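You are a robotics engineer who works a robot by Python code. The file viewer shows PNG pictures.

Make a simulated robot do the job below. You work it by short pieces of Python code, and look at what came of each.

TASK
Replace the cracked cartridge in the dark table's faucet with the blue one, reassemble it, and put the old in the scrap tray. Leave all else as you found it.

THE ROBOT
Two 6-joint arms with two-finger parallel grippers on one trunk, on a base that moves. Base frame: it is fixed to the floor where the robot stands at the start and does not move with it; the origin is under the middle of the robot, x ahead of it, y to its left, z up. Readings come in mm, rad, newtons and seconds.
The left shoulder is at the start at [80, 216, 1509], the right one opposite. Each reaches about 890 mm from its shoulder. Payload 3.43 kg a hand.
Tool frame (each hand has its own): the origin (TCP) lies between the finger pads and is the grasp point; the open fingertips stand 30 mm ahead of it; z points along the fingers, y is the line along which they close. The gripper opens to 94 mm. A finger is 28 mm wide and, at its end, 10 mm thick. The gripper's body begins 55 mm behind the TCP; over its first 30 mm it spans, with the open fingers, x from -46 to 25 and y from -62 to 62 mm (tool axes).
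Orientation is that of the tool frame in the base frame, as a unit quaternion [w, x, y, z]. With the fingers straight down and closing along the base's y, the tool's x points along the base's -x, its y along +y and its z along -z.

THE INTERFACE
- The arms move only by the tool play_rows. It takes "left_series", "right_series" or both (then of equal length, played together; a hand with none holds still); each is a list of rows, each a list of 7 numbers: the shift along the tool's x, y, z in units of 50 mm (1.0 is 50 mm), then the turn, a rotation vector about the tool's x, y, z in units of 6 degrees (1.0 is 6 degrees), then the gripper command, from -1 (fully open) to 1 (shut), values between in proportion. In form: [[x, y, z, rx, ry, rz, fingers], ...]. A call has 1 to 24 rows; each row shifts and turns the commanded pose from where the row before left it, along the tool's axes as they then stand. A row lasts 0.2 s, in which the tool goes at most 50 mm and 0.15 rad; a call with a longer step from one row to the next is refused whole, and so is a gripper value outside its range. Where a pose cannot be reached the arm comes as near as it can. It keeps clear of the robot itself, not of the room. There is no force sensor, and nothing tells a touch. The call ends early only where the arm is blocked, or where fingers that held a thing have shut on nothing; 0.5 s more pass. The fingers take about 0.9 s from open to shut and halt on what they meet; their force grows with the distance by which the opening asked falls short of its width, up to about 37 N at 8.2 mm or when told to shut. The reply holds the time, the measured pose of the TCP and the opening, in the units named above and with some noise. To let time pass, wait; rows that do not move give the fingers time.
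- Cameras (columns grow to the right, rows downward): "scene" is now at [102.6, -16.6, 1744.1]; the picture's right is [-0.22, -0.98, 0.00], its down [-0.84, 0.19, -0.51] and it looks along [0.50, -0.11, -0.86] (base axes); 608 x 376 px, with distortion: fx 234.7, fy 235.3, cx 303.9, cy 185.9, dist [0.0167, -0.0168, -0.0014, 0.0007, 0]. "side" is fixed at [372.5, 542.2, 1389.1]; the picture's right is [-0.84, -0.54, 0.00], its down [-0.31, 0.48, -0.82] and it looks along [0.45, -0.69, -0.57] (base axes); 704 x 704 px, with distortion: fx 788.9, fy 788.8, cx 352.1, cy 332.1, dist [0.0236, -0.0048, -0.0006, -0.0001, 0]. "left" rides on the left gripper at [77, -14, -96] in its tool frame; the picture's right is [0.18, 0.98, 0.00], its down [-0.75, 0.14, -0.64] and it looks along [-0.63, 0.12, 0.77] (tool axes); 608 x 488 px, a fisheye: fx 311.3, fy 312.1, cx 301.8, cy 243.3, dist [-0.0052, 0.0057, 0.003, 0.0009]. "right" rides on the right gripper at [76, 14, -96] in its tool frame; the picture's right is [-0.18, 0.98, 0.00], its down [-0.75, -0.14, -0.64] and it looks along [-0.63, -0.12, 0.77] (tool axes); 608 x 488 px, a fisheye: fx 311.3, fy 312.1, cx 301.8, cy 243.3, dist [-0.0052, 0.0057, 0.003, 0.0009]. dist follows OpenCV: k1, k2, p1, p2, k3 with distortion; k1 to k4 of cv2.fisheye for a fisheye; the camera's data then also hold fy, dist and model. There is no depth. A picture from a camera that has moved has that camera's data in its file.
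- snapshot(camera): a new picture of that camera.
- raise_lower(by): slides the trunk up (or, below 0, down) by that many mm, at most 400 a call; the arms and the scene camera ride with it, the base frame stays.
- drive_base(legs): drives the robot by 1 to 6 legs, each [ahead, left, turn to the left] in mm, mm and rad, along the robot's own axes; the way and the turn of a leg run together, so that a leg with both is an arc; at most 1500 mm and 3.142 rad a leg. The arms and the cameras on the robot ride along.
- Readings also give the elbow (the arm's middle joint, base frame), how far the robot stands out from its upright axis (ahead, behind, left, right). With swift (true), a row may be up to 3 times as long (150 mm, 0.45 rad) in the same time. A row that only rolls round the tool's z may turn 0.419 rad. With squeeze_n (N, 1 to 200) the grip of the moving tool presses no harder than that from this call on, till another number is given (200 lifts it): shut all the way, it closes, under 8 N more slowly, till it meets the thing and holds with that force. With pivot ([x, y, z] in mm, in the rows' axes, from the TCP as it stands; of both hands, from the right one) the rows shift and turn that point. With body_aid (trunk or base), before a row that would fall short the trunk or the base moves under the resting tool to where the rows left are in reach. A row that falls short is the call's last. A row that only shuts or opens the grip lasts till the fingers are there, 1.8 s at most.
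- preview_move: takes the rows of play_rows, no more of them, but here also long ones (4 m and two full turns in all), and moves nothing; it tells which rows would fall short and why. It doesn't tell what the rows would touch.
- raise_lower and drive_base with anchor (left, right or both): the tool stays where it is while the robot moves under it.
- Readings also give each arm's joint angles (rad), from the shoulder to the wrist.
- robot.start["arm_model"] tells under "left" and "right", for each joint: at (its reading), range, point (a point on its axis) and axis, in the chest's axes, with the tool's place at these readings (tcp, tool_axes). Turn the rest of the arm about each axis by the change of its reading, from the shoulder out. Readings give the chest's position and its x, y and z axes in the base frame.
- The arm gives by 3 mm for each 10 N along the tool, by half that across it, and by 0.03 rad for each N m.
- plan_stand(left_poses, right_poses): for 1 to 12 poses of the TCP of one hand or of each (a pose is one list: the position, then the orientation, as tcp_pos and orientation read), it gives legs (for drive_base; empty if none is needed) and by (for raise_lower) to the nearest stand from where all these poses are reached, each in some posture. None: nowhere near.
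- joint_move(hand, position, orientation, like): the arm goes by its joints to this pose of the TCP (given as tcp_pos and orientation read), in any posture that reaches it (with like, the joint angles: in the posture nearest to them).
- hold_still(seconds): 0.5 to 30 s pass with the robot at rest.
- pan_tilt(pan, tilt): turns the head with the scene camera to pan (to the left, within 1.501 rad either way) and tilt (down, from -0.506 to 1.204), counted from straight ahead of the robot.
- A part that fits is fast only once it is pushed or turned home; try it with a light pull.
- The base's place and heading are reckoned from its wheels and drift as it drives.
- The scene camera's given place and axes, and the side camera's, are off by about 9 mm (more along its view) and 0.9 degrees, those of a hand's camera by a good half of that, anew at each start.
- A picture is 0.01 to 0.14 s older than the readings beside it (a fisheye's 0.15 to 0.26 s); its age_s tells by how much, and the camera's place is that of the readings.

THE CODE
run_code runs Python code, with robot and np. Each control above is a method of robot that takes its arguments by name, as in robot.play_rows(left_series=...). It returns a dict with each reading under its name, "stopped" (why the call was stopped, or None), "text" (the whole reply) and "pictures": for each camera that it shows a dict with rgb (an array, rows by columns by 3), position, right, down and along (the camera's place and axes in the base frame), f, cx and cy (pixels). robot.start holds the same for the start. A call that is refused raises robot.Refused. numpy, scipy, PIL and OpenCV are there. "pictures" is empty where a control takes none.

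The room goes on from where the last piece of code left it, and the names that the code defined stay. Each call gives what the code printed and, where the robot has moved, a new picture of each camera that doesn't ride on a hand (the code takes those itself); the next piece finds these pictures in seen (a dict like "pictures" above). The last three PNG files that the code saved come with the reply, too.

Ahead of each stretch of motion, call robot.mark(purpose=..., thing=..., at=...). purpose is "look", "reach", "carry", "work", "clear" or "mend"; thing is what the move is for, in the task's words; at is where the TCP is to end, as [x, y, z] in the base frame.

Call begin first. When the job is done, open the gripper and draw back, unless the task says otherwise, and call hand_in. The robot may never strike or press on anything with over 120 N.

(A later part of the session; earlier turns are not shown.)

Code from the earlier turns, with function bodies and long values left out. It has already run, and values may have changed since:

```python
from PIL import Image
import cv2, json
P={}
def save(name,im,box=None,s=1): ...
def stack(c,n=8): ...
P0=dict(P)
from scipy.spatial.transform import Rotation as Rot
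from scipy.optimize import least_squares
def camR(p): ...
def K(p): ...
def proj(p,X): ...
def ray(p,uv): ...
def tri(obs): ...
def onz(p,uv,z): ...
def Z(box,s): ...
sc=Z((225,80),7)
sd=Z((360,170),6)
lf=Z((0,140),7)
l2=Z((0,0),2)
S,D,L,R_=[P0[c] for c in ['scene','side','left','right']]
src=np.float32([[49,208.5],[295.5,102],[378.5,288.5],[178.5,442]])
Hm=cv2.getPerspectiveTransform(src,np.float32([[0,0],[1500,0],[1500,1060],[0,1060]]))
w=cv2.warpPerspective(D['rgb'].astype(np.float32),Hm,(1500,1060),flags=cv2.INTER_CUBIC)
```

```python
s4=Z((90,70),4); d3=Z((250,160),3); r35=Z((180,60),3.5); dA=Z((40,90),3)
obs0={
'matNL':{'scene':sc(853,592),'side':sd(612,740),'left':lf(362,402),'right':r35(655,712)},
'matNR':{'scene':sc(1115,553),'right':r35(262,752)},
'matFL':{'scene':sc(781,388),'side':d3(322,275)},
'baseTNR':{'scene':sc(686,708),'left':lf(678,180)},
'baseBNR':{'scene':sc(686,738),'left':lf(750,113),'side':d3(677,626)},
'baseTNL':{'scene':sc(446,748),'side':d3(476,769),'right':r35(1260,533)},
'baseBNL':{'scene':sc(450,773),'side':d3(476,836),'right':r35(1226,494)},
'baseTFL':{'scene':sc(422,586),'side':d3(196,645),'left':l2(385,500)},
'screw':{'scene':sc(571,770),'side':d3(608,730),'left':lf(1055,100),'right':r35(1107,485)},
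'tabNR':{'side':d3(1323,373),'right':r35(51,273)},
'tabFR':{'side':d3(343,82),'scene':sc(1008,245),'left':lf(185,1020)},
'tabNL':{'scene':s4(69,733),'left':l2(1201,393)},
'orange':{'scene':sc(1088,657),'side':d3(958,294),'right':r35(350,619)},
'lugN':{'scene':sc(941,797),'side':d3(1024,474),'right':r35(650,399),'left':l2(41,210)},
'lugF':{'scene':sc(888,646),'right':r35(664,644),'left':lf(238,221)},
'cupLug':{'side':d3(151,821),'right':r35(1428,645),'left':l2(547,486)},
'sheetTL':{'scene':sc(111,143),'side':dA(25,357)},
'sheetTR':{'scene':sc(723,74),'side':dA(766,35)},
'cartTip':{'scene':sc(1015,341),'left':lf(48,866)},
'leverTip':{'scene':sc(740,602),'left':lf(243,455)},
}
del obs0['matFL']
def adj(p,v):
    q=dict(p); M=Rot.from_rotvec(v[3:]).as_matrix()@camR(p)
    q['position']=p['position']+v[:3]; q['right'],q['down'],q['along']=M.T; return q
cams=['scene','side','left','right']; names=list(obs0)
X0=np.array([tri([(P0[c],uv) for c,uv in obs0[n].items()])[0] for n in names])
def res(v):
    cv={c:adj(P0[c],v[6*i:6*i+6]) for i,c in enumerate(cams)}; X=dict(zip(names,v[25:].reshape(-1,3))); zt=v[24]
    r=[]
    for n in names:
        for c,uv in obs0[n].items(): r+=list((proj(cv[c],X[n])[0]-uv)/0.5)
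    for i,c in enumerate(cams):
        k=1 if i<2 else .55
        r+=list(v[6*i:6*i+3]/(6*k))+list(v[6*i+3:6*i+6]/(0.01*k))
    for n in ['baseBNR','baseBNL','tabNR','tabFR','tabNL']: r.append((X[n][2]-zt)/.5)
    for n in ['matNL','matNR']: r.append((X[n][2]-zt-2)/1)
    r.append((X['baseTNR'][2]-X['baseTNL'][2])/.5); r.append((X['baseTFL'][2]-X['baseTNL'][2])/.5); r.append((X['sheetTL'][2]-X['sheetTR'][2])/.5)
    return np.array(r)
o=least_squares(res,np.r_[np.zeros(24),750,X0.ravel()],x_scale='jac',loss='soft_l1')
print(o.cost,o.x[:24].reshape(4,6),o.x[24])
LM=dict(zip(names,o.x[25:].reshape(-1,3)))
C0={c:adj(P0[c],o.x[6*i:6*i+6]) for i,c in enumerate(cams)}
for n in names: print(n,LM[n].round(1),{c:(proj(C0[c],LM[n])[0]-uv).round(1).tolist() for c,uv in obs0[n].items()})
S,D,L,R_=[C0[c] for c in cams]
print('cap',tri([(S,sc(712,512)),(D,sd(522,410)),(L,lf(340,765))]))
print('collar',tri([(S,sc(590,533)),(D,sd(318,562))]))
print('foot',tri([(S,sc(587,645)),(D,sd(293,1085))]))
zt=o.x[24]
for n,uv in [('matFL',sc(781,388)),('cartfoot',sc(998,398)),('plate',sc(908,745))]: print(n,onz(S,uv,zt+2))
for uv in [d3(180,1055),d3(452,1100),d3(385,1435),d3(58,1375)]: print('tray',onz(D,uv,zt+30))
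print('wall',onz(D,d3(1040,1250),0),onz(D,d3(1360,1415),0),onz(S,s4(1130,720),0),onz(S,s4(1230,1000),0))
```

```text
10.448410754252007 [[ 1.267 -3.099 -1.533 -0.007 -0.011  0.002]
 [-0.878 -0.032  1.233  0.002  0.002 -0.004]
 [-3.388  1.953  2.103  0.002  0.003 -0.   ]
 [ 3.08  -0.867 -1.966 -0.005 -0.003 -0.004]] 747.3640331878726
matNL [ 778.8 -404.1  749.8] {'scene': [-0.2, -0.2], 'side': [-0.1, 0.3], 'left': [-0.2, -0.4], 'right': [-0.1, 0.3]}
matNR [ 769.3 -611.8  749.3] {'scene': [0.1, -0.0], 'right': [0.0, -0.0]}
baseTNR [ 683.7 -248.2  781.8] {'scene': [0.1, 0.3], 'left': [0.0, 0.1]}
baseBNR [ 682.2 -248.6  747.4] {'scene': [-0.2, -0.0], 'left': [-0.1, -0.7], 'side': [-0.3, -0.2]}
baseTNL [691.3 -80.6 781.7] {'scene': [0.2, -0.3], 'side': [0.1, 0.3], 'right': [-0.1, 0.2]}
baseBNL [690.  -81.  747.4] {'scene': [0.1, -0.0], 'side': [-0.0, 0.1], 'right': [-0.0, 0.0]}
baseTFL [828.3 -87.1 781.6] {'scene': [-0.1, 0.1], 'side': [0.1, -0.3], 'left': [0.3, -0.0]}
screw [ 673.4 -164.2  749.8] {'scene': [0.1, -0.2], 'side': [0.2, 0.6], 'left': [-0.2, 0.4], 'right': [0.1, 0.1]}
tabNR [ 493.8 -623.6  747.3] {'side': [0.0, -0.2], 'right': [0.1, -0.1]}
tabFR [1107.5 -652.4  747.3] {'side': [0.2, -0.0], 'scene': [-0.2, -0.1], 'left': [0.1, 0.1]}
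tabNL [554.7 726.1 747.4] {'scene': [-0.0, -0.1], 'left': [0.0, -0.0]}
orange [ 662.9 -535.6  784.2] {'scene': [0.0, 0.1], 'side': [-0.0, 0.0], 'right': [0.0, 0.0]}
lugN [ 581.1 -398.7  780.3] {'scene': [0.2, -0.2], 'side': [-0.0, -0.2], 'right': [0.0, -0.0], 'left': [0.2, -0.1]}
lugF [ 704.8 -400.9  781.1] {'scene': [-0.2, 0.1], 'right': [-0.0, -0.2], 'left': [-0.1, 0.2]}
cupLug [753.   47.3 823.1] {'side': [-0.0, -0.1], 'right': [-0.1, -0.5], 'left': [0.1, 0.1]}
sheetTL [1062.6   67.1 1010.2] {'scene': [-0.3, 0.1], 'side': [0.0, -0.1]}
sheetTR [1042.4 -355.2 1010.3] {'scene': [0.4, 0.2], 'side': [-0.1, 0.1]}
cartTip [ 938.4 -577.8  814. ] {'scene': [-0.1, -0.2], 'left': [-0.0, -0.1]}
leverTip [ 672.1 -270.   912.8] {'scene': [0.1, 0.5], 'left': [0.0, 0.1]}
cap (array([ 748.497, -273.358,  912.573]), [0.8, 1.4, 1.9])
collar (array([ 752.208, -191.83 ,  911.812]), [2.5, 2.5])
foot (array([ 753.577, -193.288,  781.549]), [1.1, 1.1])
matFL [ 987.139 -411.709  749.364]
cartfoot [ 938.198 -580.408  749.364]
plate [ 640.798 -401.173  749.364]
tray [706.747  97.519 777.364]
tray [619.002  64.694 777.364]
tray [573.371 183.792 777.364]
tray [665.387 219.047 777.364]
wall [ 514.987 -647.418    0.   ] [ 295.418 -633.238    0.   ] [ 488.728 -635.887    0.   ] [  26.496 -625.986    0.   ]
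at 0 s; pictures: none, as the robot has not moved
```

```python
from PIL import ImageDraw
def frame(yaw,t):
    ex=np.array([np.cos(yaw),np.sin(yaw),0]); ey=np.array([-np.sin(yaw),np.cos(yaw),0])
    a=-ey*np.sin(t)+np.array([0,0,1])*np.cos(t)
    return ex,np.cross(a,ex),a
def circ(c,e1,e2,r,n=48):
    th=np.linspace(0,2*np.pi,n+1); return c+r*(np.outer(np.cos(th),e1)+np.outer(np.sin(th),e2))
def overlay(p,curves,box,s,gain=1.3,name=None,rot=False):
    im=Image.fromarray(np.clip(p['rgb']*gain,0,255).astype(np.uint8)).crop(box)
    im=im.resize((int(im.width*s),int(im.height*s)),Image.BICUBIC); d=ImageDraw.Draw(im)
    cols=['lime','red','cyan','yellow','magenta','white']
    for i,cv in enumerate(curves):
        uv=(proj(p,cv)-box[:2]+.5)*s-.5
        for u,v in uv: d.ellipse([u-1,v-1,u+1,v+1],fill=cols[i%6])
    if name: im.save(name)
    return im
def mosaic(ims,name):
    W=sum(i.width for i in ims);H=max(i.height for i in ims);m=Image.new('RGB',(W,H));x=0
    for i in ims: m.paste(i,(x,0));x+=i.width
    m.save(name)
yaw=np.radians(-2.6)
cap=np.array([748.5,-273.4,912.6])
for nm,t in [('a.png',45),('b.png',40)]:
    ex,eu,a=frame(yaw,np.radians(t))
    cv=[circ(cap+a*s,ex,eu,r) for s,r in [(12,19),(-10,21),(-12,23),(-45,24),(-80,22)]]+[cap+np.outer(np.arange(-120,30,3),a)]
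    mosaic([overlay(S,cv,(300,135,345,185),11),overlay(D,cv,(395,215,475,335),6),overlay(L,cv,(25,190,125,280),6)],nm)
```

```text
at 0 s; pictures: a.png, b.png
```

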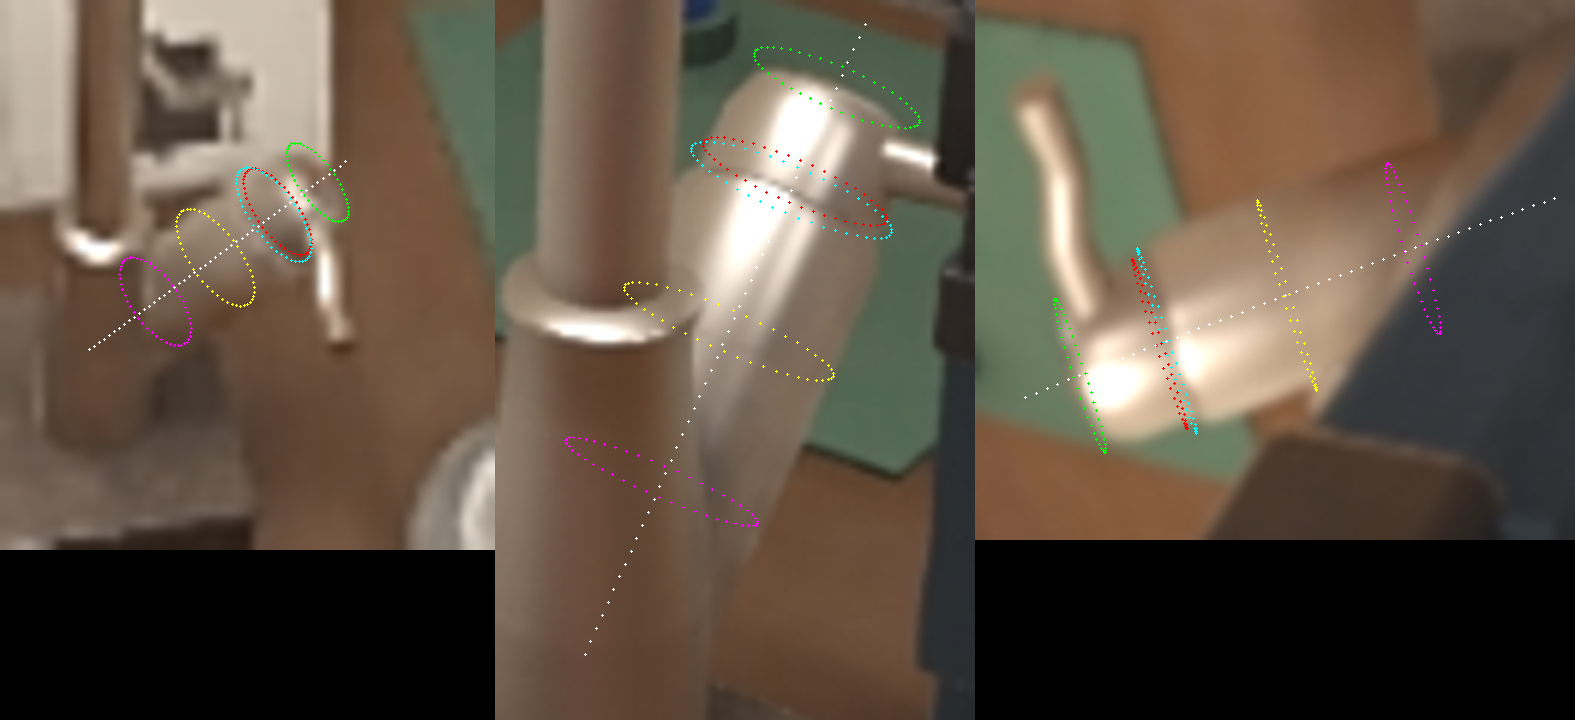

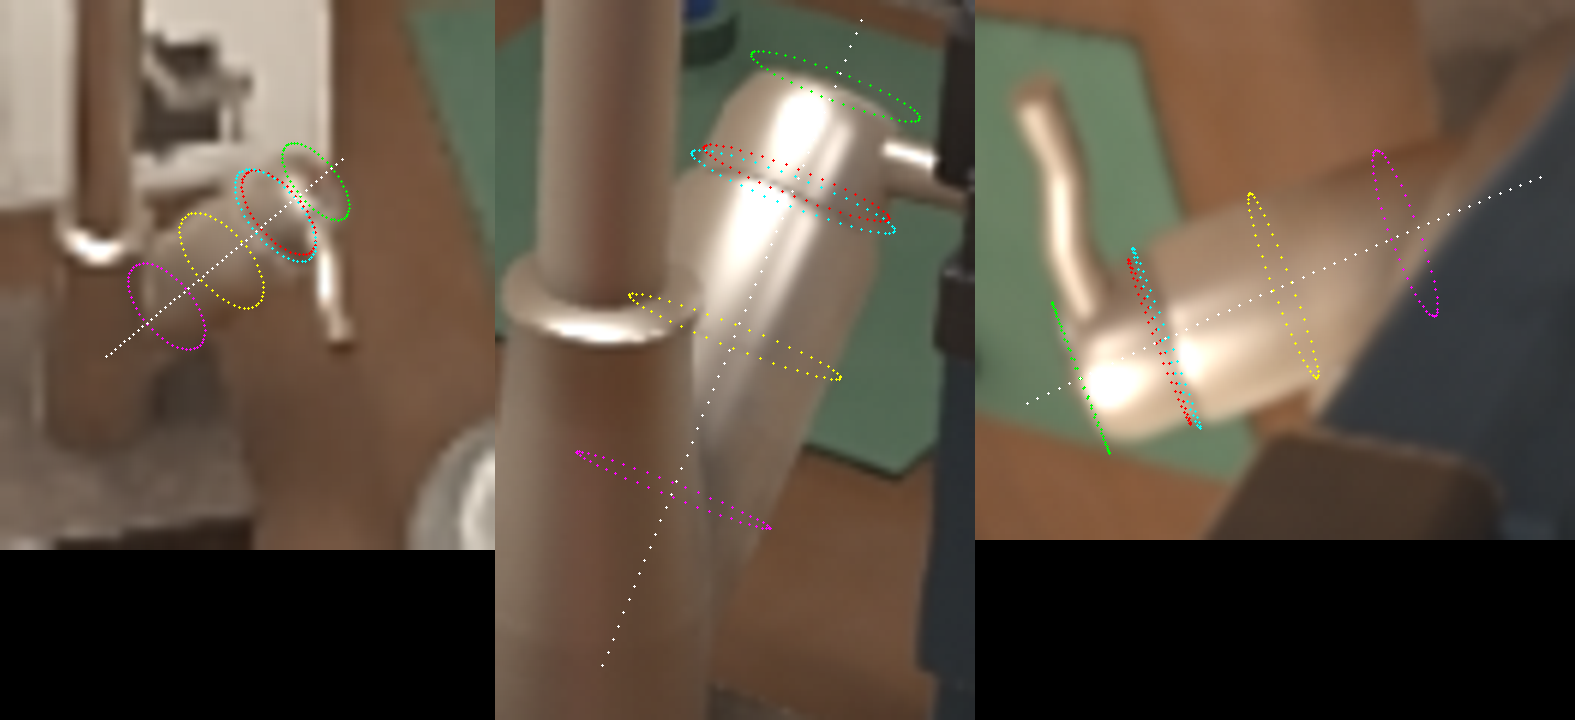

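```python
for z in (150,300,450):
    print(z,[onz(S,s4(*uv),z)[:2].round().tolist() for uv in [(655,1030),(700,985),(770,955),(870,928),(945,922),(1000,940),(1030,955),(1035,985)]])
print('stretcher',tri([(S,s4(1125,640)),(R_,r35(316,104)),(D,d3(1054,1003))]))
print('leg foot',onz(D,d3(997,1310),0),onz(D,d3(945,1283),0))
print('bin',onz(L,l2(935,10),0),onz(L,l2(990,65),0),[onz(L,l2(1110,85),z) for z in (300,450,600)])
AM=robot.start['arm_model']
def fk(h,q,pts=False):
    m=AM[h]; Rm=np.eye(3); t=np.zeros(3); PP=[]
    for i in range(7):
        ax=np.array(m['axis'][i]); p=np.array(m['point'][i]); PP.append(Rm@p+t)
        if np.linalg.norm(ax)<.5: continue
        Ri=Rot.from_rotvec(ax/np.linalg.norm(ax)*(q[i]-m['at'][i])).as_matrix()
        t=t+Rm@(p-Ri@p); Rm=Rm@Ri
    out=(Rm@np.array(m['tcp'])+t, Rm@np.array(m['tool_axes']).T)
    return out+(np.array(PP),) if pts else out
IDX=[0,1,3,4,5,6]
def ik(h,p,Rt,chest,q0=None):
    cp,cR=chest; p=cR.T@(np.array(p)-cp); Rt=cR.T@Rt
    rg=np.array(AM[h]['range'])[IDX]; q0=np.array(AM[h]['at'] if q0 is None else q0,float)
    def f(v):
        q=np.zeros(7);q[IDX]=v;a,b=fk(h,q)
        return np.r_[a-p,300*Rot.from_matrix(b@Rt.T).as_rotvec()]
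    o=least_squares(f,np.clip(q0[IDX],rg[:,0]+1e-4,rg[:,1]-1e-4),bounds=rg.T)
    q=np.zeros(7);q[IDX]=o.x
    return q,np.linalg.norm(o.fun),fk(h,q,True)[2]@cR.T+cp
def Rz(a): return Rot.from_rotvec([0,0,a]).as_matrix()
def Ry(a): return Rot.from_rotvec([0,a,0]).as_matrix()
def Rx(a): return Rot.from_rotvec([a,0,0]).as_matrix()
rad=np.radians
DOWN=np.diag([-1.,1,-1])
ex,eu,a=frame(yaw,rad(45)); cap=np.array([749,-272,912.])
RF=np.c_[-ex,eu,-a]
poses={'pre':(cap+a*100,RF),'nut':(cap-a*12,RF),'mat1':((820,-450,778),DOWN),'mat2':((820,-550,778),DOWN),'mat3':((900,-460,778),DOWN),'cart':((938,-579,800),Rz(-.3)@DOWN),'cartup':((938,-579,880),Rz(-.3)@DOWN),'tray':((640,135,790),Rz(.6)@DOWN)}
for st in [(170,-180,30,1230),(150,-220,45,1230),(150,-250,60,1230)]:
    ch=(np.array([st[0],st[1],st[3]],float),Rz(rad(st[2])))
    print(st,'left tcp',ch[0]+ch[1]@AM['left']['tcp'],'right',ch[0]+ch[1]@AM['right']['tcp'])
    for n,(p,Rt) in poses.items():
        q,e,PP=ik('right',p,Rt,ch); print('  ',n,q.round(2),round(e,1),'elbow',PP[3].round())
```

```text
150 [[181.0, 257.0], [223.0, 185.0], [239.0, 77.0], [242.0, -78.0], [225.0, -192.0], [183.0, -267.0], [154.0, -305.0], [114.0, -300.0]]
300 [[174.0, 231.0], [212.0, 166.0], [227.0, 68.0], [229.0, -72.0], [214.0, -176.0], [176.0, -243.0], [149.0, -278.0], [113.0, -273.0]]
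450 [[166.0, 205.0], [201.0, 147.0], [214.0, 59.0], [216.0, -67.0], [202.0, -159.0], [168.0, -220.0], [144.0, -251.0], [112.0, -247.0]]
stretcher (array([ 536.417, -563.7  ,  314.206]), [5.5, 3.6, 2.2])
leg foot [ 523.704 -582.346    0.   ] [ 561.595 -584.216    0.   ]
bin [193.173 603.98    0.   ] [246.527 753.353   0.   ] [array([224.597, 799.683, 300.   ]), array([266.142, 667.285, 450.   ]), array([307.687, 534.887, 600.   ])]
(170, -180, 30, 1230) left tcp [617.291 133.669 791.3  ] right [ 790.024 -351.113  779.6  ]
   pre [ 0.88  0.28  0.    2.    1.08 -2.01  0.41] 90.2 elbow [ 475. -374.  893.]
   nut [ 0.71  0.21  0.    1.95  0.93 -2.01  0.37] 26.0 elbow [ 458. -348.  884.]
   mat1 [ 0.78  0.41  0.    1.5  -0.   -1.91 -0.25] 0.0 elbow [ 518. -371.  912.]
   mat2 [ 0.96  0.5   0.    1.35 -0.   -1.85 -0.44] 0.0 elbow [ 535. -415.  931.]
   mat3 [ 0.76  0.65  0.    1.09 -0.   -1.74 -0.24] 0.0 elbow [ 590. -385.  965.]
   cart [ 0.93  1.05  0.    0.4  -0.   -1.45 -0.1 ] 0.0 elbow [ 652. -457. 1081.]
   cartup [ 0.93  0.99  0.    0.76 -0.   -1.75 -0.1 ] 0.0 elbow [ 645. -454. 1063.]
   tray [-0.48  0.58  0.    1.25  0.   -1.83  0.41] 0.0 elbow [ 470. -132.  948.]
(150, -220, 45, 1230) left tcp [500.866 198.749 791.3  ] right [ 793.184 -224.808  779.6  ]
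   pre [ 1.17  0.25  0.    2.03  1.09 -2.01  0.4 ] 97.7 elbow [ 476. -364.  889.]
   nut [ 1.    0.18  0.    1.99  0.94 -2.01  0.35] 33.0 elbow [ 458. -338.  880.]
   mat1 [ 1.07  0.38  0.    1.54 -0.   -1.92 -0.28] 0.0 elbow [ 522. -363.  908.]
   mat2 [ 1.25  0.49  0.    1.37 -0.   -1.86 -0.47] 0.0 elbow [ 539. -408.  927.]
   mat3 [ 1.05  0.62  0.    1.14 -0.   -1.77 -0.26] 0.0 elbow [ 592. -378.  957.]
   cart [ 1.21  0.98  0.    0.55 -0.   -1.52 -0.13] 0.0 elbow [ 651. -449. 1058.]
   cartup [ 1.21  0.96  0.    0.83 -0.   -1.79 -0.13] 0.0 elbow [ 648. -448. 1053.]
   tray [-0.23  0.54  0.    1.33  0.   -1.87  0.41] 0.0 elbow [ 474. -132.  938.]
(150, -250, 60, 1230) left tcp [380.531 245.291 791.3  ] right [772.513 -88.176 779.6  ]
   pre [ 1.5   0.22  0.    2.05  1.1  -2.01  0.35] 113.1 elbow [ 480. -339.  885.]
   nut [ 1.33  0.13  0.    2.02  0.95 -2.01  0.3 ] 48.2 elbow [ 457. -312.  876.]
   mat1 [ 1.4   0.36  0.    1.58 -0.   -1.94 -0.35] 0.0 elbow [ 529. -344.  904.]
   mat2 [ 1.58  0.48  0.    1.39 -0.   -1.87 -0.53] 0.0 elbow [ 549. -390.  926.]
   mat3 [ 1.36  0.59  0.    1.2  -0.   -1.79 -0.32] 0.0 elbow [ 598. -361.  950.]
   cart [ 1.52  0.94  0.    0.61 -0.   -1.55 -0.18] 0.0 elbow [ 657. -433. 1048.]
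   cartup [ 1.52  0.94  0.    0.87 -0.   -1.81 -0.18] 0.0 elbow [ 656. -433. 1047.]
   tray [ 0.03  0.44  0.    1.49  0.   -1.93  0.41] 0.0 elbow [ 476. -129.  919.]
at 0 s; pictures: none, as the robot has not moved
```

```python
m=AM['right']; pp=np.array(m['point'])
L1=np.linalg.norm(pp[3]-pp[1]); L2=np.linalg.norm(pp[5]-pp[3]); 
fa=np.array(m['axis'][4]); d35=(pp[5]-pp[3])/L2
off=np.arcsin(fa[2])-np.arcsin(d35[2]); print(L1,L2,off)
def quick(sh,p,Rt):
    w=np.array(p)-205*Rt[:,2]; d=w-sh; h=np.hypot(*d[:2]); r=np.linalg.norm(d)
    if r>L1+L2-1: return r,9,None
    u=np.r_[d[:2]/h,0]; el=np.arctan2(d[2],h)
    b=np.arccos((L2**2+r*r-L1**2)/(2*L2*r)); e=el+b+off
    f=u*np.cos(e)+np.array([0,0,np.sin(e)])
    return r,np.arccos(f@Rt[:,2]),w-L2*(u*np.cos(el+b)+np.array([0,0,np.sin(el+b)]))
poses={'pre':(cap+a*75,RF),'nut':(cap-a*20,RF),'mat1':((815,-445,778),DOWN),'mat2':((810,-560,778),DOWN),'mat3':((880,-460,778),DOWN),'cart':((938,-579,800),DOWN),'cartup':((938,-579,860),DOWN),'tray':((635,130,790),DOWN),'trayT':((635,130,790),RF)}
zs=np.arange(1100,1508,5)
for sx in (240,280,310,340):
  for sy in (-350,-400,-450,-490):
    s=''
    for n,(p,Rt) in poses.items():
        ok=[z for z in zs if (lambda r:r[0]<674 and r[1]<1.96)(quick(np.array([sx,sy,z]),p,Rt))]
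        s+=f' {n} {ok[0]}-{ok[-1]}' if ok else f' {n} ---------'
    print(sx,sy,s)
```

```text
364.3081388055996 319.77709423909647 0.116093395689572
240 -350  pre 1335-1505 nut 1220-1485 mat1 1140-1320 mat2 1105-1275 mat3 1100-1160 cart --------- cartup --------- tray 1100-1255 trayT 1100-1370
240 -400  pre 1305-1505 nut 1185-1490 mat1 1145-1330 mat2 1125-1305 mat3 1100-1185 cart --------- cartup --------- tray 1100-1125 trayT 1100-1325
240 -450  pre 1265-1505 nut 1145-1485 mat1 1145-1330 mat2 1140-1325 mat3 1100-1190 cart --------- cartup --------- tray --------- trayT 1100-1270
240 -490  pre 1235-1505 nut 1110-1480 mat1 1145-1330 mat2 1150-1335 mat3 1100-1190 cart --------- cartup --------- tray --------- trayT 1100-1210
280 -350  pre 1365-1505 nut 1250-1505 mat1 1175-1380 mat2 1150-1340 mat3 1105-1265 cart --------- cartup --------- tray 1135-1305 trayT 1100-1400
280 -400  pre 1330-1505 nut 1210-1505 mat1 1185-1390 mat2 1170-1365 mat3 1115-1280 cart --------- cartup --------- tray 1100-1210 trayT 1100-1360
280 -450  pre 1295-1505 nut 1170-1505 mat1 1185-1390 mat2 1180-1380 mat3 1115-1285 cart --------- cartup 1100-1130 tray --------- trayT 1100-1310
280 -490  pre 1260-1505 nut 1140-1505 mat1 1185-1390 mat2 1185-1390 mat3 1115-1285 cart 1100-1120 cartup 1100-1180 tray --------- trayT 1100-1260
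310 -350  pre 1385-1505 nut 1265-1505 mat1 1200-1415 mat2 1180-1380 mat3 1140-1325 cart --------- cartup 1100-1150 tray 1155-1335 trayT 1100-1425
310 -400  pre 1345-1505 nut 1225-1505 mat1 1205-1425 mat2 1190-1405 mat3 1150-1335 cart 1100-1170 cartup 1100-1230 tray 1100-1255 trayT 1100-1385
310 -450  pre 1310-1505 nut 1190-1505 mat1 1205-1425 mat2 1200-1420 mat3 1150-1340 cart 1100-1210 cartup 1130-1270 tray 1100-1105 trayT 1100-1335
310 -490  pre 1275-1505 nut 1155-1505 mat1 1205-1425 mat2 1205-1425 mat3 1150-1340 cart 1100-1230 cartup 1145-1290 tray --------- trayT 1100-1290
340 -350  pre 1400-1505 nut 1280-1505 mat1 1220-1450 mat2 1200-1415 mat3 1170-1370 cart 1100-1215 cartup 1130-1275 tray 1170-1360 trayT 1100-1440
340 -400  pre 1360-1505 nut 1240-1505 mat1 1220-1455 mat2 1210-1435 mat3 1175-1380 cart 1100-1255 cartup 1160-1315 tray 1120-1285 trayT 1100-1405
340 -450  pre 1320-1505 nut 1200-1505 mat1 1225-1460 mat2 1220-1450 mat3 1180-1385 cart 1120-1285 cartup 1180-1345 tray 1100-1170 trayT 1100-1360
340 -490  pre 1290-1505 nut 1170-1505 mat1 1220-1455 mat2 1225-1460 mat3 1180-1385 cart 1135-1300 cartup 1195-1360 tray --------- trayT 1100-1315
at 0 s; pictures: none, as the robot has not moved
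```

```python
from scipy.spatial.transform import Slerp
def q2R(q): return Rot.from_quat([q[1],q[2],q[3],q[0]]).as_matrix()
r=robot.snapshot(camera='right'); print(r.keys()); print(r['text'])
def rows_from(p0,R0,path):
    rows=[];p=np.array(p0,float);Rm=R0
    for (p1,R1,g) in path:
        rows.append([float(x) for x in np.r_[Rm.T@(p1-p)/50,Rot.from_matrix(Rm.T@R1).as_rotvec()/rad(6),g]]); p=p1;Rm=R1
    return rows
def G(w): return float(np.clip(1-2*w/94,-1,1))
def plan(p0,R0,wps,v=42,w=0.13,smooth=True):
    # wps: (pos,R,grip[,speed]); corners are rounded and the ends eased
    T=[0];Ps=[np.array(p0,float)];Rs=[R0];gs=[]
    for wp in wps:
        vv=wp[3] if len(wp)>3 else v
        T.append(T[-1]+max(np.linalg.norm(wp[0]-Ps[-1])/vv,Rot.from_matrix(Rs[-1].T@wp[1]).magnitude()/w,1e-3))
        Ps.append(np.array(wp[0],float));Rs.append(wp[1]);gs.append(wp[2])
    T=np.array(T);Ps=np.array(Ps);sl=Slerp(T,Rot.from_matrix(Rs))
    h=0.6 if smooth else 0
    n=max(1,int(np.ceil(T[-1]+2*h-1e-6)));out=[]
    for t in np.linspace(-h,T[-1]+h,n+1)[1:]:
        tt=np.clip(t+np.linspace(-h,h,9),0,T[-1])
        out.append((np.array([np.interp(tt,T,Ps[:,k]).mean() for k in range(3)]),sl(tt).mean().as_matrix(),gs[int(np.clip(np.searchsorted(T,t)-1,0,len(gs)-1))]))
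    return out
st=robot.start
pl,Rl=np.array(st['left_tcp_pos']),q2R(st['left_orientation']); pr,Rr=np.array(st['right_tcp_pos']),q2R(st['right_orientation'])
B=np.array([210,-230,-140.]);th=rad(15)
tgt=cap+a*85
prt=Rz(-th)@(tgt-B); Rrt=Rz(-th)@RF; print(prt)
pathR=plan(pr,Rr,[(prt,Rrt,G(70))],w=0.075)
n=len(pathR)
# left swings round its shoulder
sh=np.array([80,216,0.]);pathL=[]
for i in range(1,n+1):
    u=np.mean(np.clip((i/n*(1+1.2/(n-1.2))-0.6/(n-1.2))+np.linspace(-.6,.6,9)/(n-1.2),0,1))
    an=-0.347+u*(0.88+0.347); rr=493.7+u*(395-493.7)
    pathL.append((sh+[rr*np.cos(an),rr*np.sin(an),pl[2]+u*(1020-pl[2])],Rz(u*0.9)@Rl,-1))
rl,rr_=rows_from(pl,Rl,pathL),rows_from(pr,Rr,pathR)
print(n,np.linalg.norm(np.array(rl)[:,:3],axis=1))
print(robot.preview_move(left_series=rl,right_series=rr_)['text'])
```

```text
dict_keys(['stopped', 'text', 'taken', 'pictures'])
taken
[ 491.59  -237.363 1112.104]
13 [0.443 0.999 1.011 0.994 0.976 0.959 0.942 0.925 0.908 0.891 0.874 0.834 0.362]
right hand would fall short: row 2, 3, 4, 5, 6, 7, 8, 9, 10, 11, 12, 13 (row 2: joint 5 at its end (1 is at the shoulder); short by 9.0 mm and 0.035 rad; another posture of the arm reaches the last pose; with body_aid the robot looks for a place from which the rows are in reach)
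at 0 s; pictures: scene, side
```

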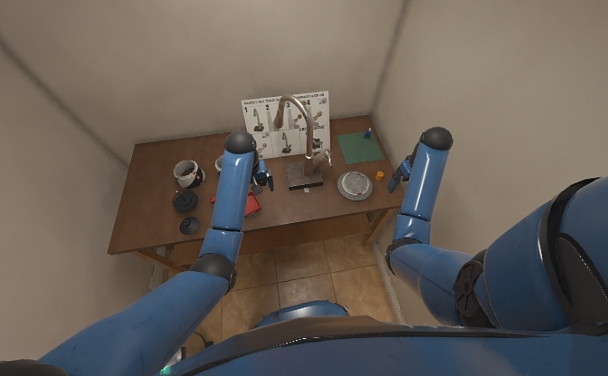

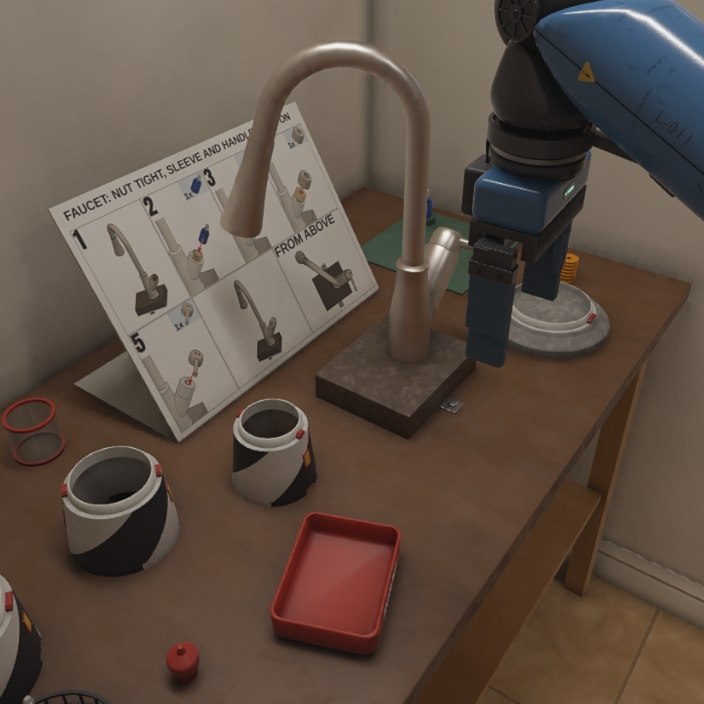

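```python
def chest_of(r): return (np.array(r['chest position']),np.array(r['chest axes']).T)
def jpath(h,path,r):
    q=r[h+'_joint angles'];out=[]
    for p,Rm,g in path:
        q,e,PP=ik(h,p,Rm,chest_of(r),q); out.append(np.r_[q[IDX],e,PP[3]])
    return np.array(out)
print(jpath('right',pathR,st).round(2))
B=np.array([205,-240,-115.]);th=rad(15)
tgt=cap+a*80
prt=Rz(-th)@(tgt-B); Rrt=Rz(-th)@RF; print(prt)
Rm=Slerp([0,1],Rot.from_matrix([Rr,Rrt]))(.5).as_matrix()
pathR=plan(pr,Rr,[((pr+prt)/2+[25,0,-5],Ry(-.1)@Rm,G(80)),(prt,Rrt,G(70))],w=0.07)
print(jpath('right',pathR,st).round(2))
n=len(pathR);pathL=[]
for i in range(1,n+1):
    u=np.mean(np.clip((i/n*(1+1.2/(n-1.2))-0.6/(n-1.2))+np.linspace(-.6,.6,9)/(n-1.2),0,1))
    an=-0.347+u*(0.88+0.347); rr=493.7+u*(395-493.7)
    pathL.append((sh+[rr*np.cos(an),rr*np.sin(an),pl[2]+u*(1020-pl[2])],Rz(u*0.9)@Rl,-1))
rl,rr_=rows_from(pl,Rl,pathL),rows_from(pr,Rr,pathR)
print(n,np.linalg.norm(np.array(rl)[:,:3],axis=1))
print(robot.preview_move(left_series=rl,right_series=rr_)['text'])
```

```text
[[   0.57    0.29    1.7     0.03   -2.     -0.55    0.    196.19 -290.3  1170.41]
 [   0.56    0.28    1.71    0.1    -2.01   -0.49    6.12  194.74 -287.58 1169.32]
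 [   0.55    0.27    1.71    0.17   -2.01   -0.42   13.56  192.38 -284.22 1167.83]
 [   0.54    0.26    1.72    0.24   -2.01   -0.35   19.06  189.93 -280.82 1166.36]
 [   0.52    0.25    1.74    0.32   -2.01   -0.28   22.54  187.44 -277.42 1164.93]
 [   0.51    0.24    1.75    0.4    -2.01   -0.2    23.92  184.99 -274.1  1163.58]
 [   0.5     0.23    1.76    0.48   -2.01   -0.12   23.17  182.67 -270.9  1162.35]
 [   0.48    0.22    1.78    0.55   -2.01   -0.05   20.27  180.59 -267.92 1161.27]
 [   0.47    0.21    1.8     0.63   -2.01    0.03   15.27  178.84 -265.19 1160.36]
 [   0.45    0.2     1.81    0.7    -2.01    0.1     8.22  177.47 -262.75 1159.63]
 [   0.44    0.19    1.82    0.77   -2.      0.17    0.    176.22 -260.43 1158.97]
 [   0.42    0.18    1.83    0.83   -1.96    0.23    0.    171.64 -256.14 1157.21]
 [   0.41    0.17    1.84    0.86   -1.94    0.25    0.    169.55 -254.27 1156.45]]
[ 500.077 -225.628 1083.569]
[[   0.57    0.29    1.69    0.03   -1.99   -0.55    0.    196.24 -290.2  1170.41]
 [   0.56    0.29    1.7     0.1    -2.     -0.49    0.    196.53 -288.34 1170.1 ]
 [   0.55    0.28    1.7     0.17   -2.     -0.43    0.    196.49 -286.18 1169.63]
 [   0.53    0.28    1.7     0.24   -2.     -0.37    0.    196.09 -283.81 1169.  ]
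 [   0.52    0.27    1.7     0.31   -1.99   -0.31    0.    195.33 -281.2  1168.22]
 [   0.5     0.27    1.7     0.38   -1.97   -0.25    0.    194.22 -278.37 1167.31]
 [   0.49    0.26    1.7     0.45   -1.95   -0.2     0.    192.69 -275.3  1166.24]
 [   0.47    0.25    1.71    0.51   -1.94   -0.13    0.    190.11 -271.76 1164.79]
 [   0.46    0.23    1.72    0.57   -1.94   -0.07    0.    186.74 -267.92 1163.12]
 [   0.44    0.22    1.73    0.63   -1.93    0.      0.    182.93 -263.92 1161.37]
 [   0.42    0.2     1.74    0.69   -1.92    0.06    0.    178.66 -259.76 1159.57]
 [   0.4     0.18    1.75    0.75   -1.9     0.13    0.    173.95 -255.49 1157.75]
 [   0.39    0.17    1.76    0.8    -1.87    0.18    0.    169.02 -251.31 1156.  ]
 [   0.38    0.16    1.76    0.83   -1.86    0.2     0.    166.78 -249.49 1155.26]]
14 [0.408 0.922 0.934 0.92  0.905 0.891 0.876 0.862 0.847 0.833 0.818 0.804 0.768 0.334]
every row is in reach
at 0 s; pictures: scene, side
```

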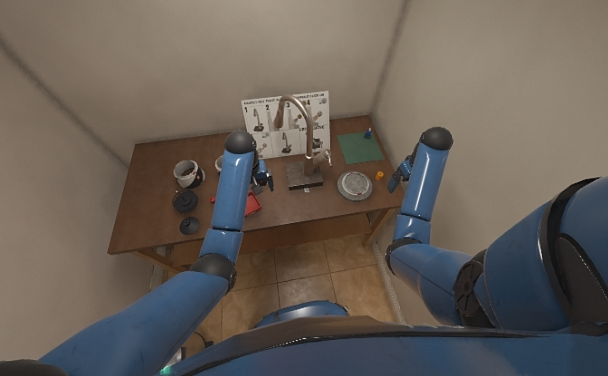

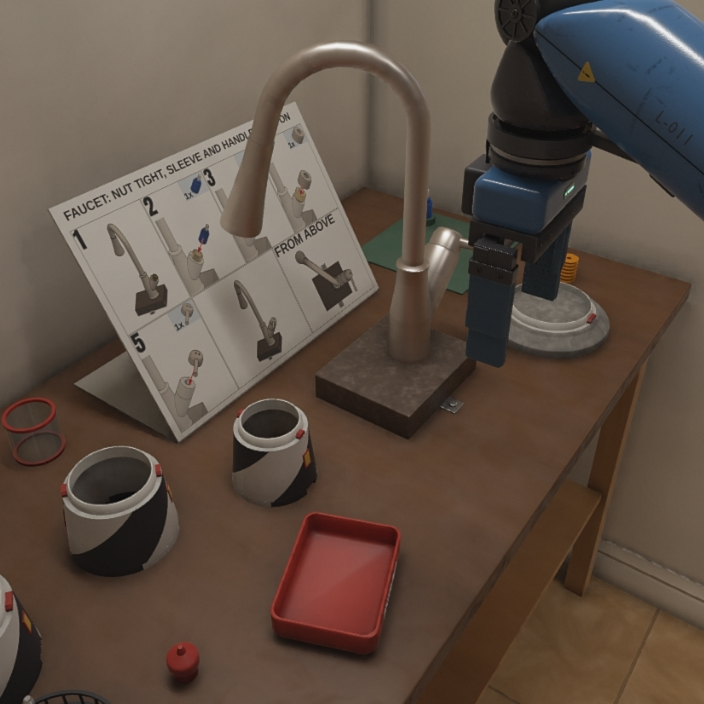

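```python
robot.mark(purpose='reach',thing='faucet handle',at=[float(x) for x in tgt])
last=robot.play_rows(left_series=rl,right_series=rr_)
print(last['text'])
V={}
def shot(name,c='right',n=6):
    p=stack(c,n); p['tp']=np.array(last['right_tcp_pos']); p['tR']=q2R(last['right_orientation']); p['gap']=last['right_finger_gap']; p['rd']={k:v for k,v in last.items() if k not in('pictures','text')}; V[name]=p; return p
shot('r1');shot('d1','side');shot('s1','scene');shot('l1','left')
save('a.png',V['r1']['rgb'],None,2);save('b.png',V['l1']['rgb'],None,1.5)
print({k:v for k,v in V['r1'].items() if k not in('rgb','rd')})
```

```text
clock: 3.3
left_tcp_pos: [330.4, 520.5, 1021.6]
left_orientation: [-0.001, -0.435, 0.9, -0.001]
left_finger_gap: 93.9
left_joint angles: [0.883, 0.131, 0.0, 1.789, 0.0, -1.92, 0.017]
left_elbow: [131.1, 278.4, 1153.3]
right_tcp_pos: [499.4, -225.2, 1085.8]
right_orientation: [0.058, 0.139, 0.914, 0.376]
right_finger_gap: 70.2
right_joint angles: [0.374, 0.155, 0.0, 1.77, 0.824, -1.866, 0.206]
right_elbow: [167.4, -250.6, 1156.3]
left joints allow a turn about the tool's z of: [2.967, -2.967]
right joints allow a turn about the tool's z of: [2.793, -3.142]
trunk travel left (down, up): [-840.0, 0.0]
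robot x, y, heading: [-2.8, 0.2, 0.003]
stands out: [534.0, 332.0, 574.0, 422.0]
chest position: [0.1, 0.5, 1507.2]
chest axes: [[1.0, -0.0001, -0.0002], [0.0001, 1.0, -0.0001], [0.0002, 0.0001, 1.0]]
head pan, tilt: [-0.223, 1.033]
{'position': array([ 409.1, -257. , 1163.5]), 'right': array([0.384, 0.611, 0.692]), 'down': array([ 0.552, -0.753,  0.358]), 'along': array([ 0.74 ,  0.245, -0.627]), 'f': 311.3, 'cx': 301.8, 'cy': 243.3, 'fy': 312.1, 'dist': array([-0.005,  0.006,  0.003,  0.001]), 'model': 'fisheye', 'age_s': 0.211, 'tp': array([ 499.4, -225.2, 1085.8]), 'tR': array([[-0.955,  0.211,  0.211],
       [ 0.298,  0.678,  0.672],
       [-0.001,  0.704, -0.71 ]]), 'gap': 70.2}
at 3 s; pictures: scene, side, a.png, b.png
```

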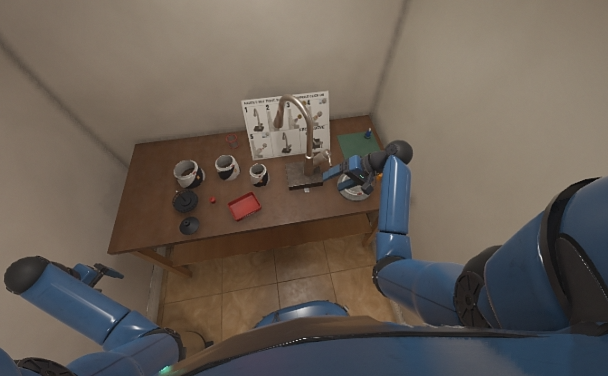

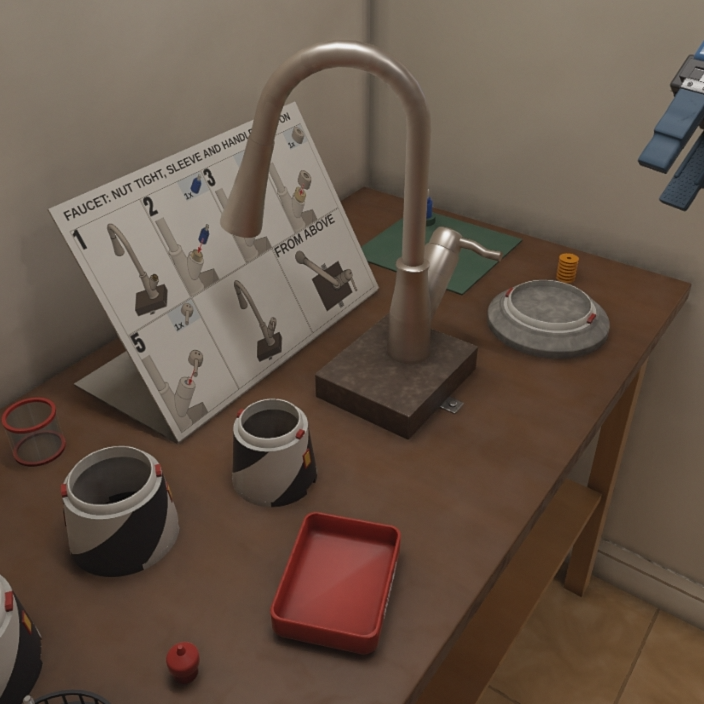

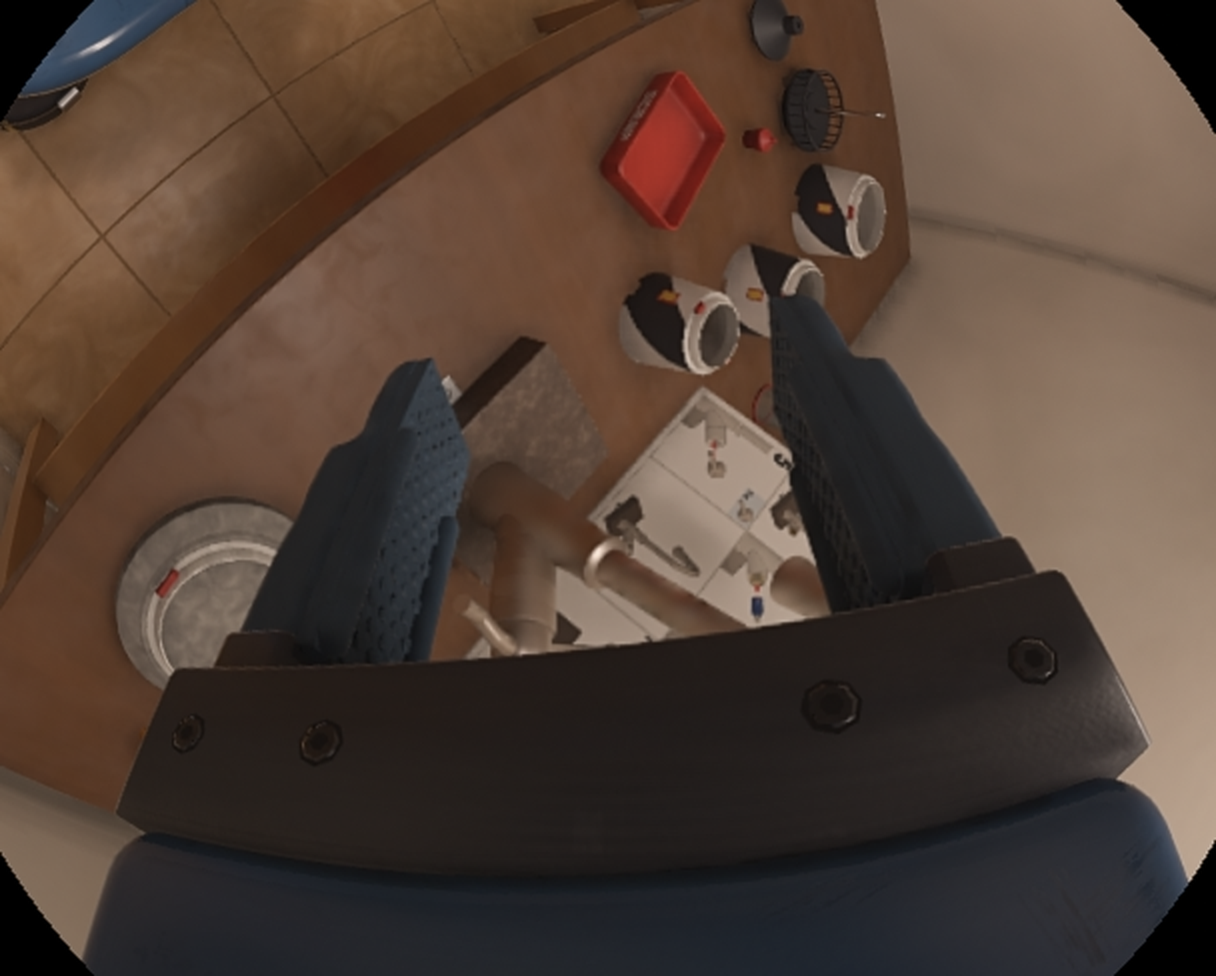

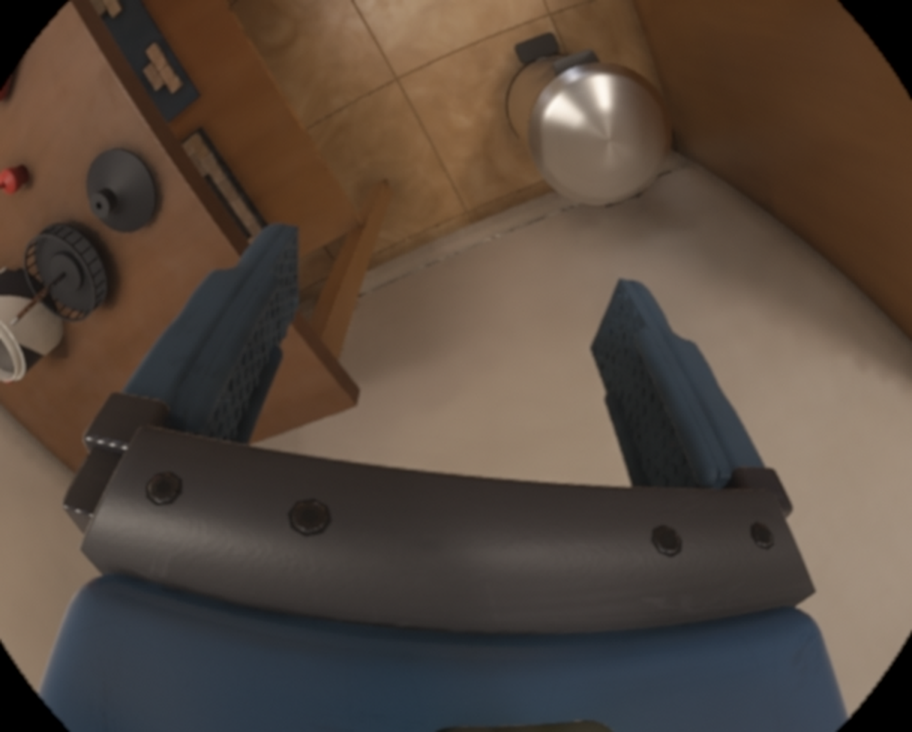

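```python
th=rad(14); d=Rz(-th/2)@np.array([207,-228,0.])/np.sinc(th/2/np.pi)
last=robot.drive_base(legs=[[float(d[0]),float(d[1]),float(th)]])
print(last['text'])
shot('r2');shot('d2','side');shot('s2','scene')
save('a.png',V['r2']['rgb'],None,2)
```

```text
clock: 5.7
left_tcp_pos: [409.7, 364.3, 1021.1]
left_orientation: [-0.001, -0.537, 0.844, -0.002]
left_finger_gap: 93.9
left_joint angles: [0.881, 0.131, 0.0, 1.787, -0.002, -1.92, 0.017]
left_elbow: [273.4, 85.2, 1151.7]
right_tcp_pos: [745.2, -321.4, 1086.8]
right_orientation: [0.015, 0.032, 0.924, 0.38]
right_finger_gap: 70.2
right_joint angles: [0.375, 0.154, 0.0, 1.77, 0.824, -1.866, 0.204]
right_elbow: [427.8, -423.3, 1155.9]
trunk travel left (down, up): [-840.0, 0.0]
robot x, y, heading: [211.0, -217.8, 0.231]
stands out: [532.0, 381.0, 576.0, 420.0]
chest position: [208.1, -218.9, 1507.5]
chest axes: [[0.9727, 0.2321, 0.0011], [-0.2321, 0.9727, -0.0016], [-0.0015, 0.0013, 1.0]]
head pan, tilt: [-0.223, 1.033]
at 6 s; pictures: scene, side, a.png
```

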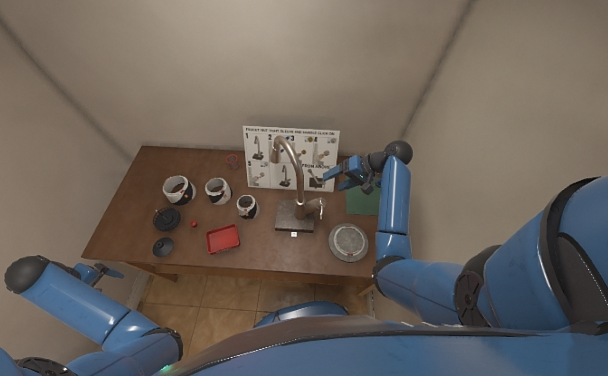

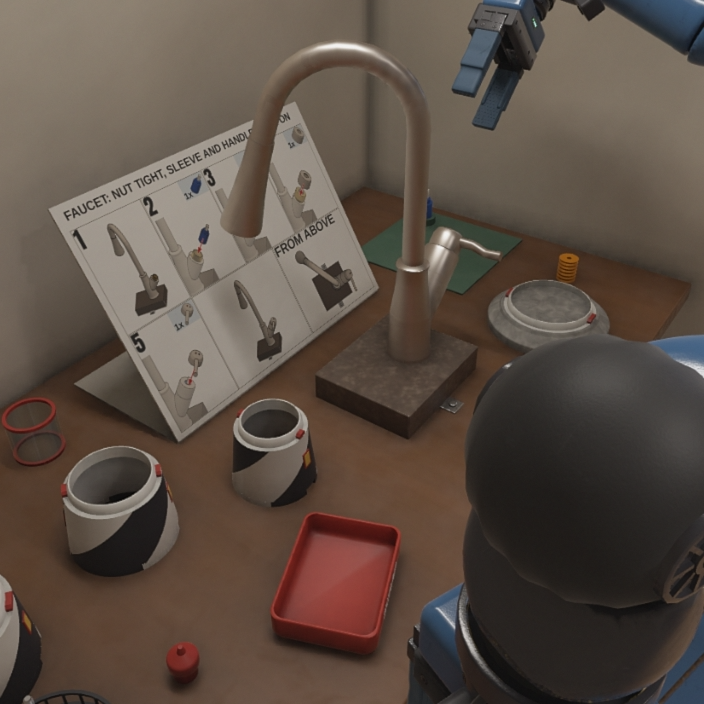

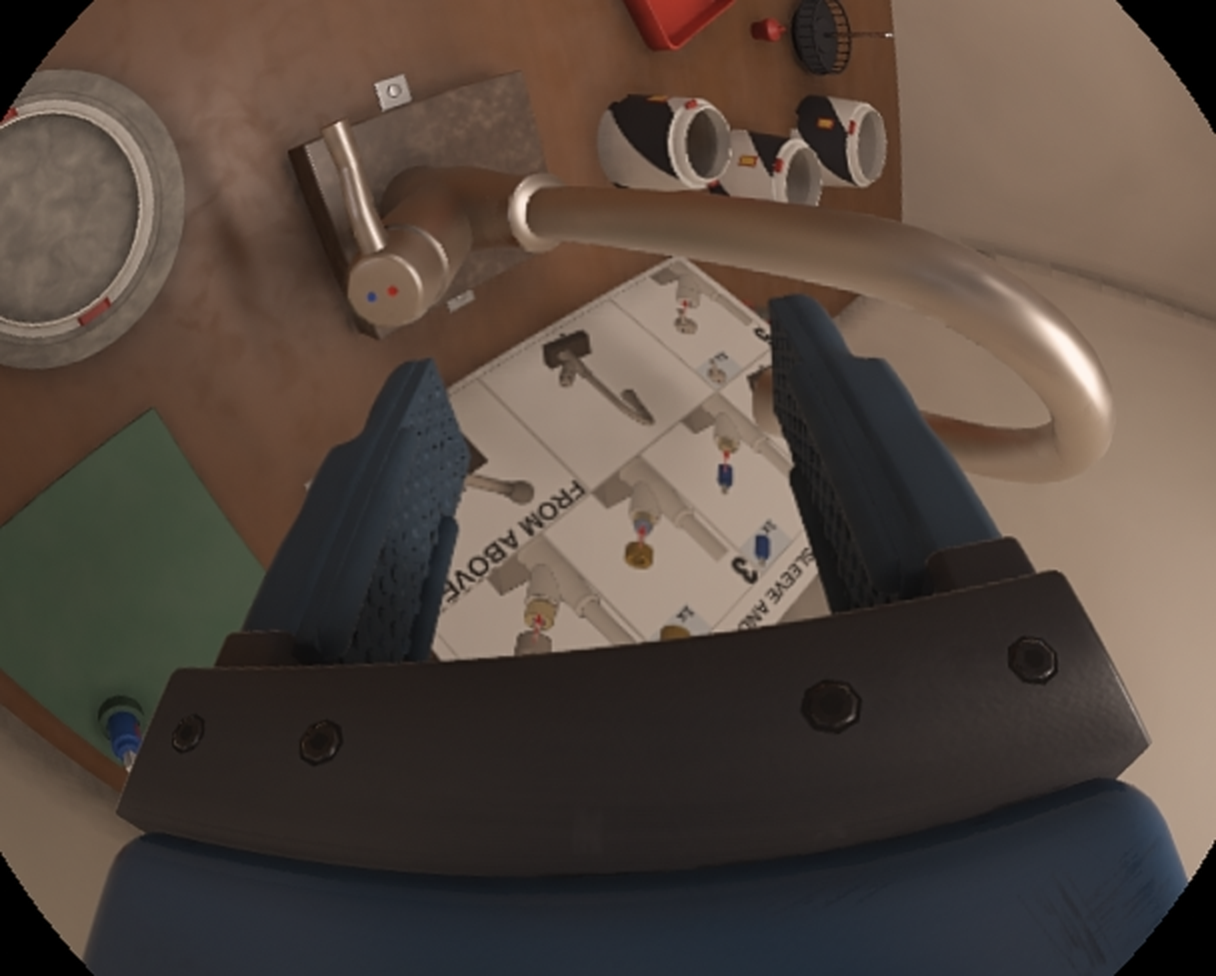

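```python
p=V['r2']
for n,uv in [('screw',l2(393,91)),('matNL',l2(152,408)),('lugF',l2(94,312))]:
    print(n,onz(p,uv,LM[n][2]),LM[n])
c=onz(p,l2(382,294),920);print(c,cap+a*10)
assert np.linalg.norm(c-cap-a*10)<18
last=robot.raise_lower(by=-118)
print(last['text'])
shot('r3');shot('d3','side');shot('s3','scene')
save('a.png',V['r3']['rgb'],None,2)
save('b.png',V['s2']['rgb'],(230,115,400,270),7)
save('c.png',np.rot90(V['r2']['rgb'][120:340,220:420],2),None,6)
```

```text
screw [ 671.85  -166.822  749.769] [ 673.393 -164.206  749.769]
matNL [ 776.011 -407.819  749.836] [ 778.779 -404.056  749.836]
lugF [ 700.135 -403.61   781.113] [ 704.821 -400.867  781.113]
[ 746.644 -289.888  920.   ] [ 748.679 -279.064  919.071]
clock: 7.7
left_tcp_pos: [411.1, 363.6, 905.4]
left_orientation: [-0.001, -0.536, 0.844, -0.001]
left_finger_gap: 93.9
left_joint angles: [0.88, 0.133, 0.0, 1.789, -0.002, -1.923, 0.019]
left_elbow: [274.5, 81.3, 1035.4]
right_tcp_pos: [748.0, -324.2, 968.1]
right_orientation: [0.015, 0.032, 0.924, 0.381]
right_finger_gap: 70.2
right_joint angles: [0.375, 0.155, 0.0, 1.772, 0.826, -1.868, 0.206]
right_elbow: [430.4, -425.2, 1035.0]
trunk travel left (down, up): [-722.0, 118.0]
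robot x, y, heading: [211.3, -218.0, 0.231]
stands out: [533.0, 381.0, 574.0, 422.0]
chest position: [209.5, -219.3, 1391.5]
chest axes: [[0.9728, 0.2318, -0.0001], [-0.2318, 0.9728, -0.0001], [0.0001, 0.0001, 1.0]]
head pan, tilt: [-0.223, 1.033]
at 8 s; pictures: scene, side, a.png, b.png, c.png
```

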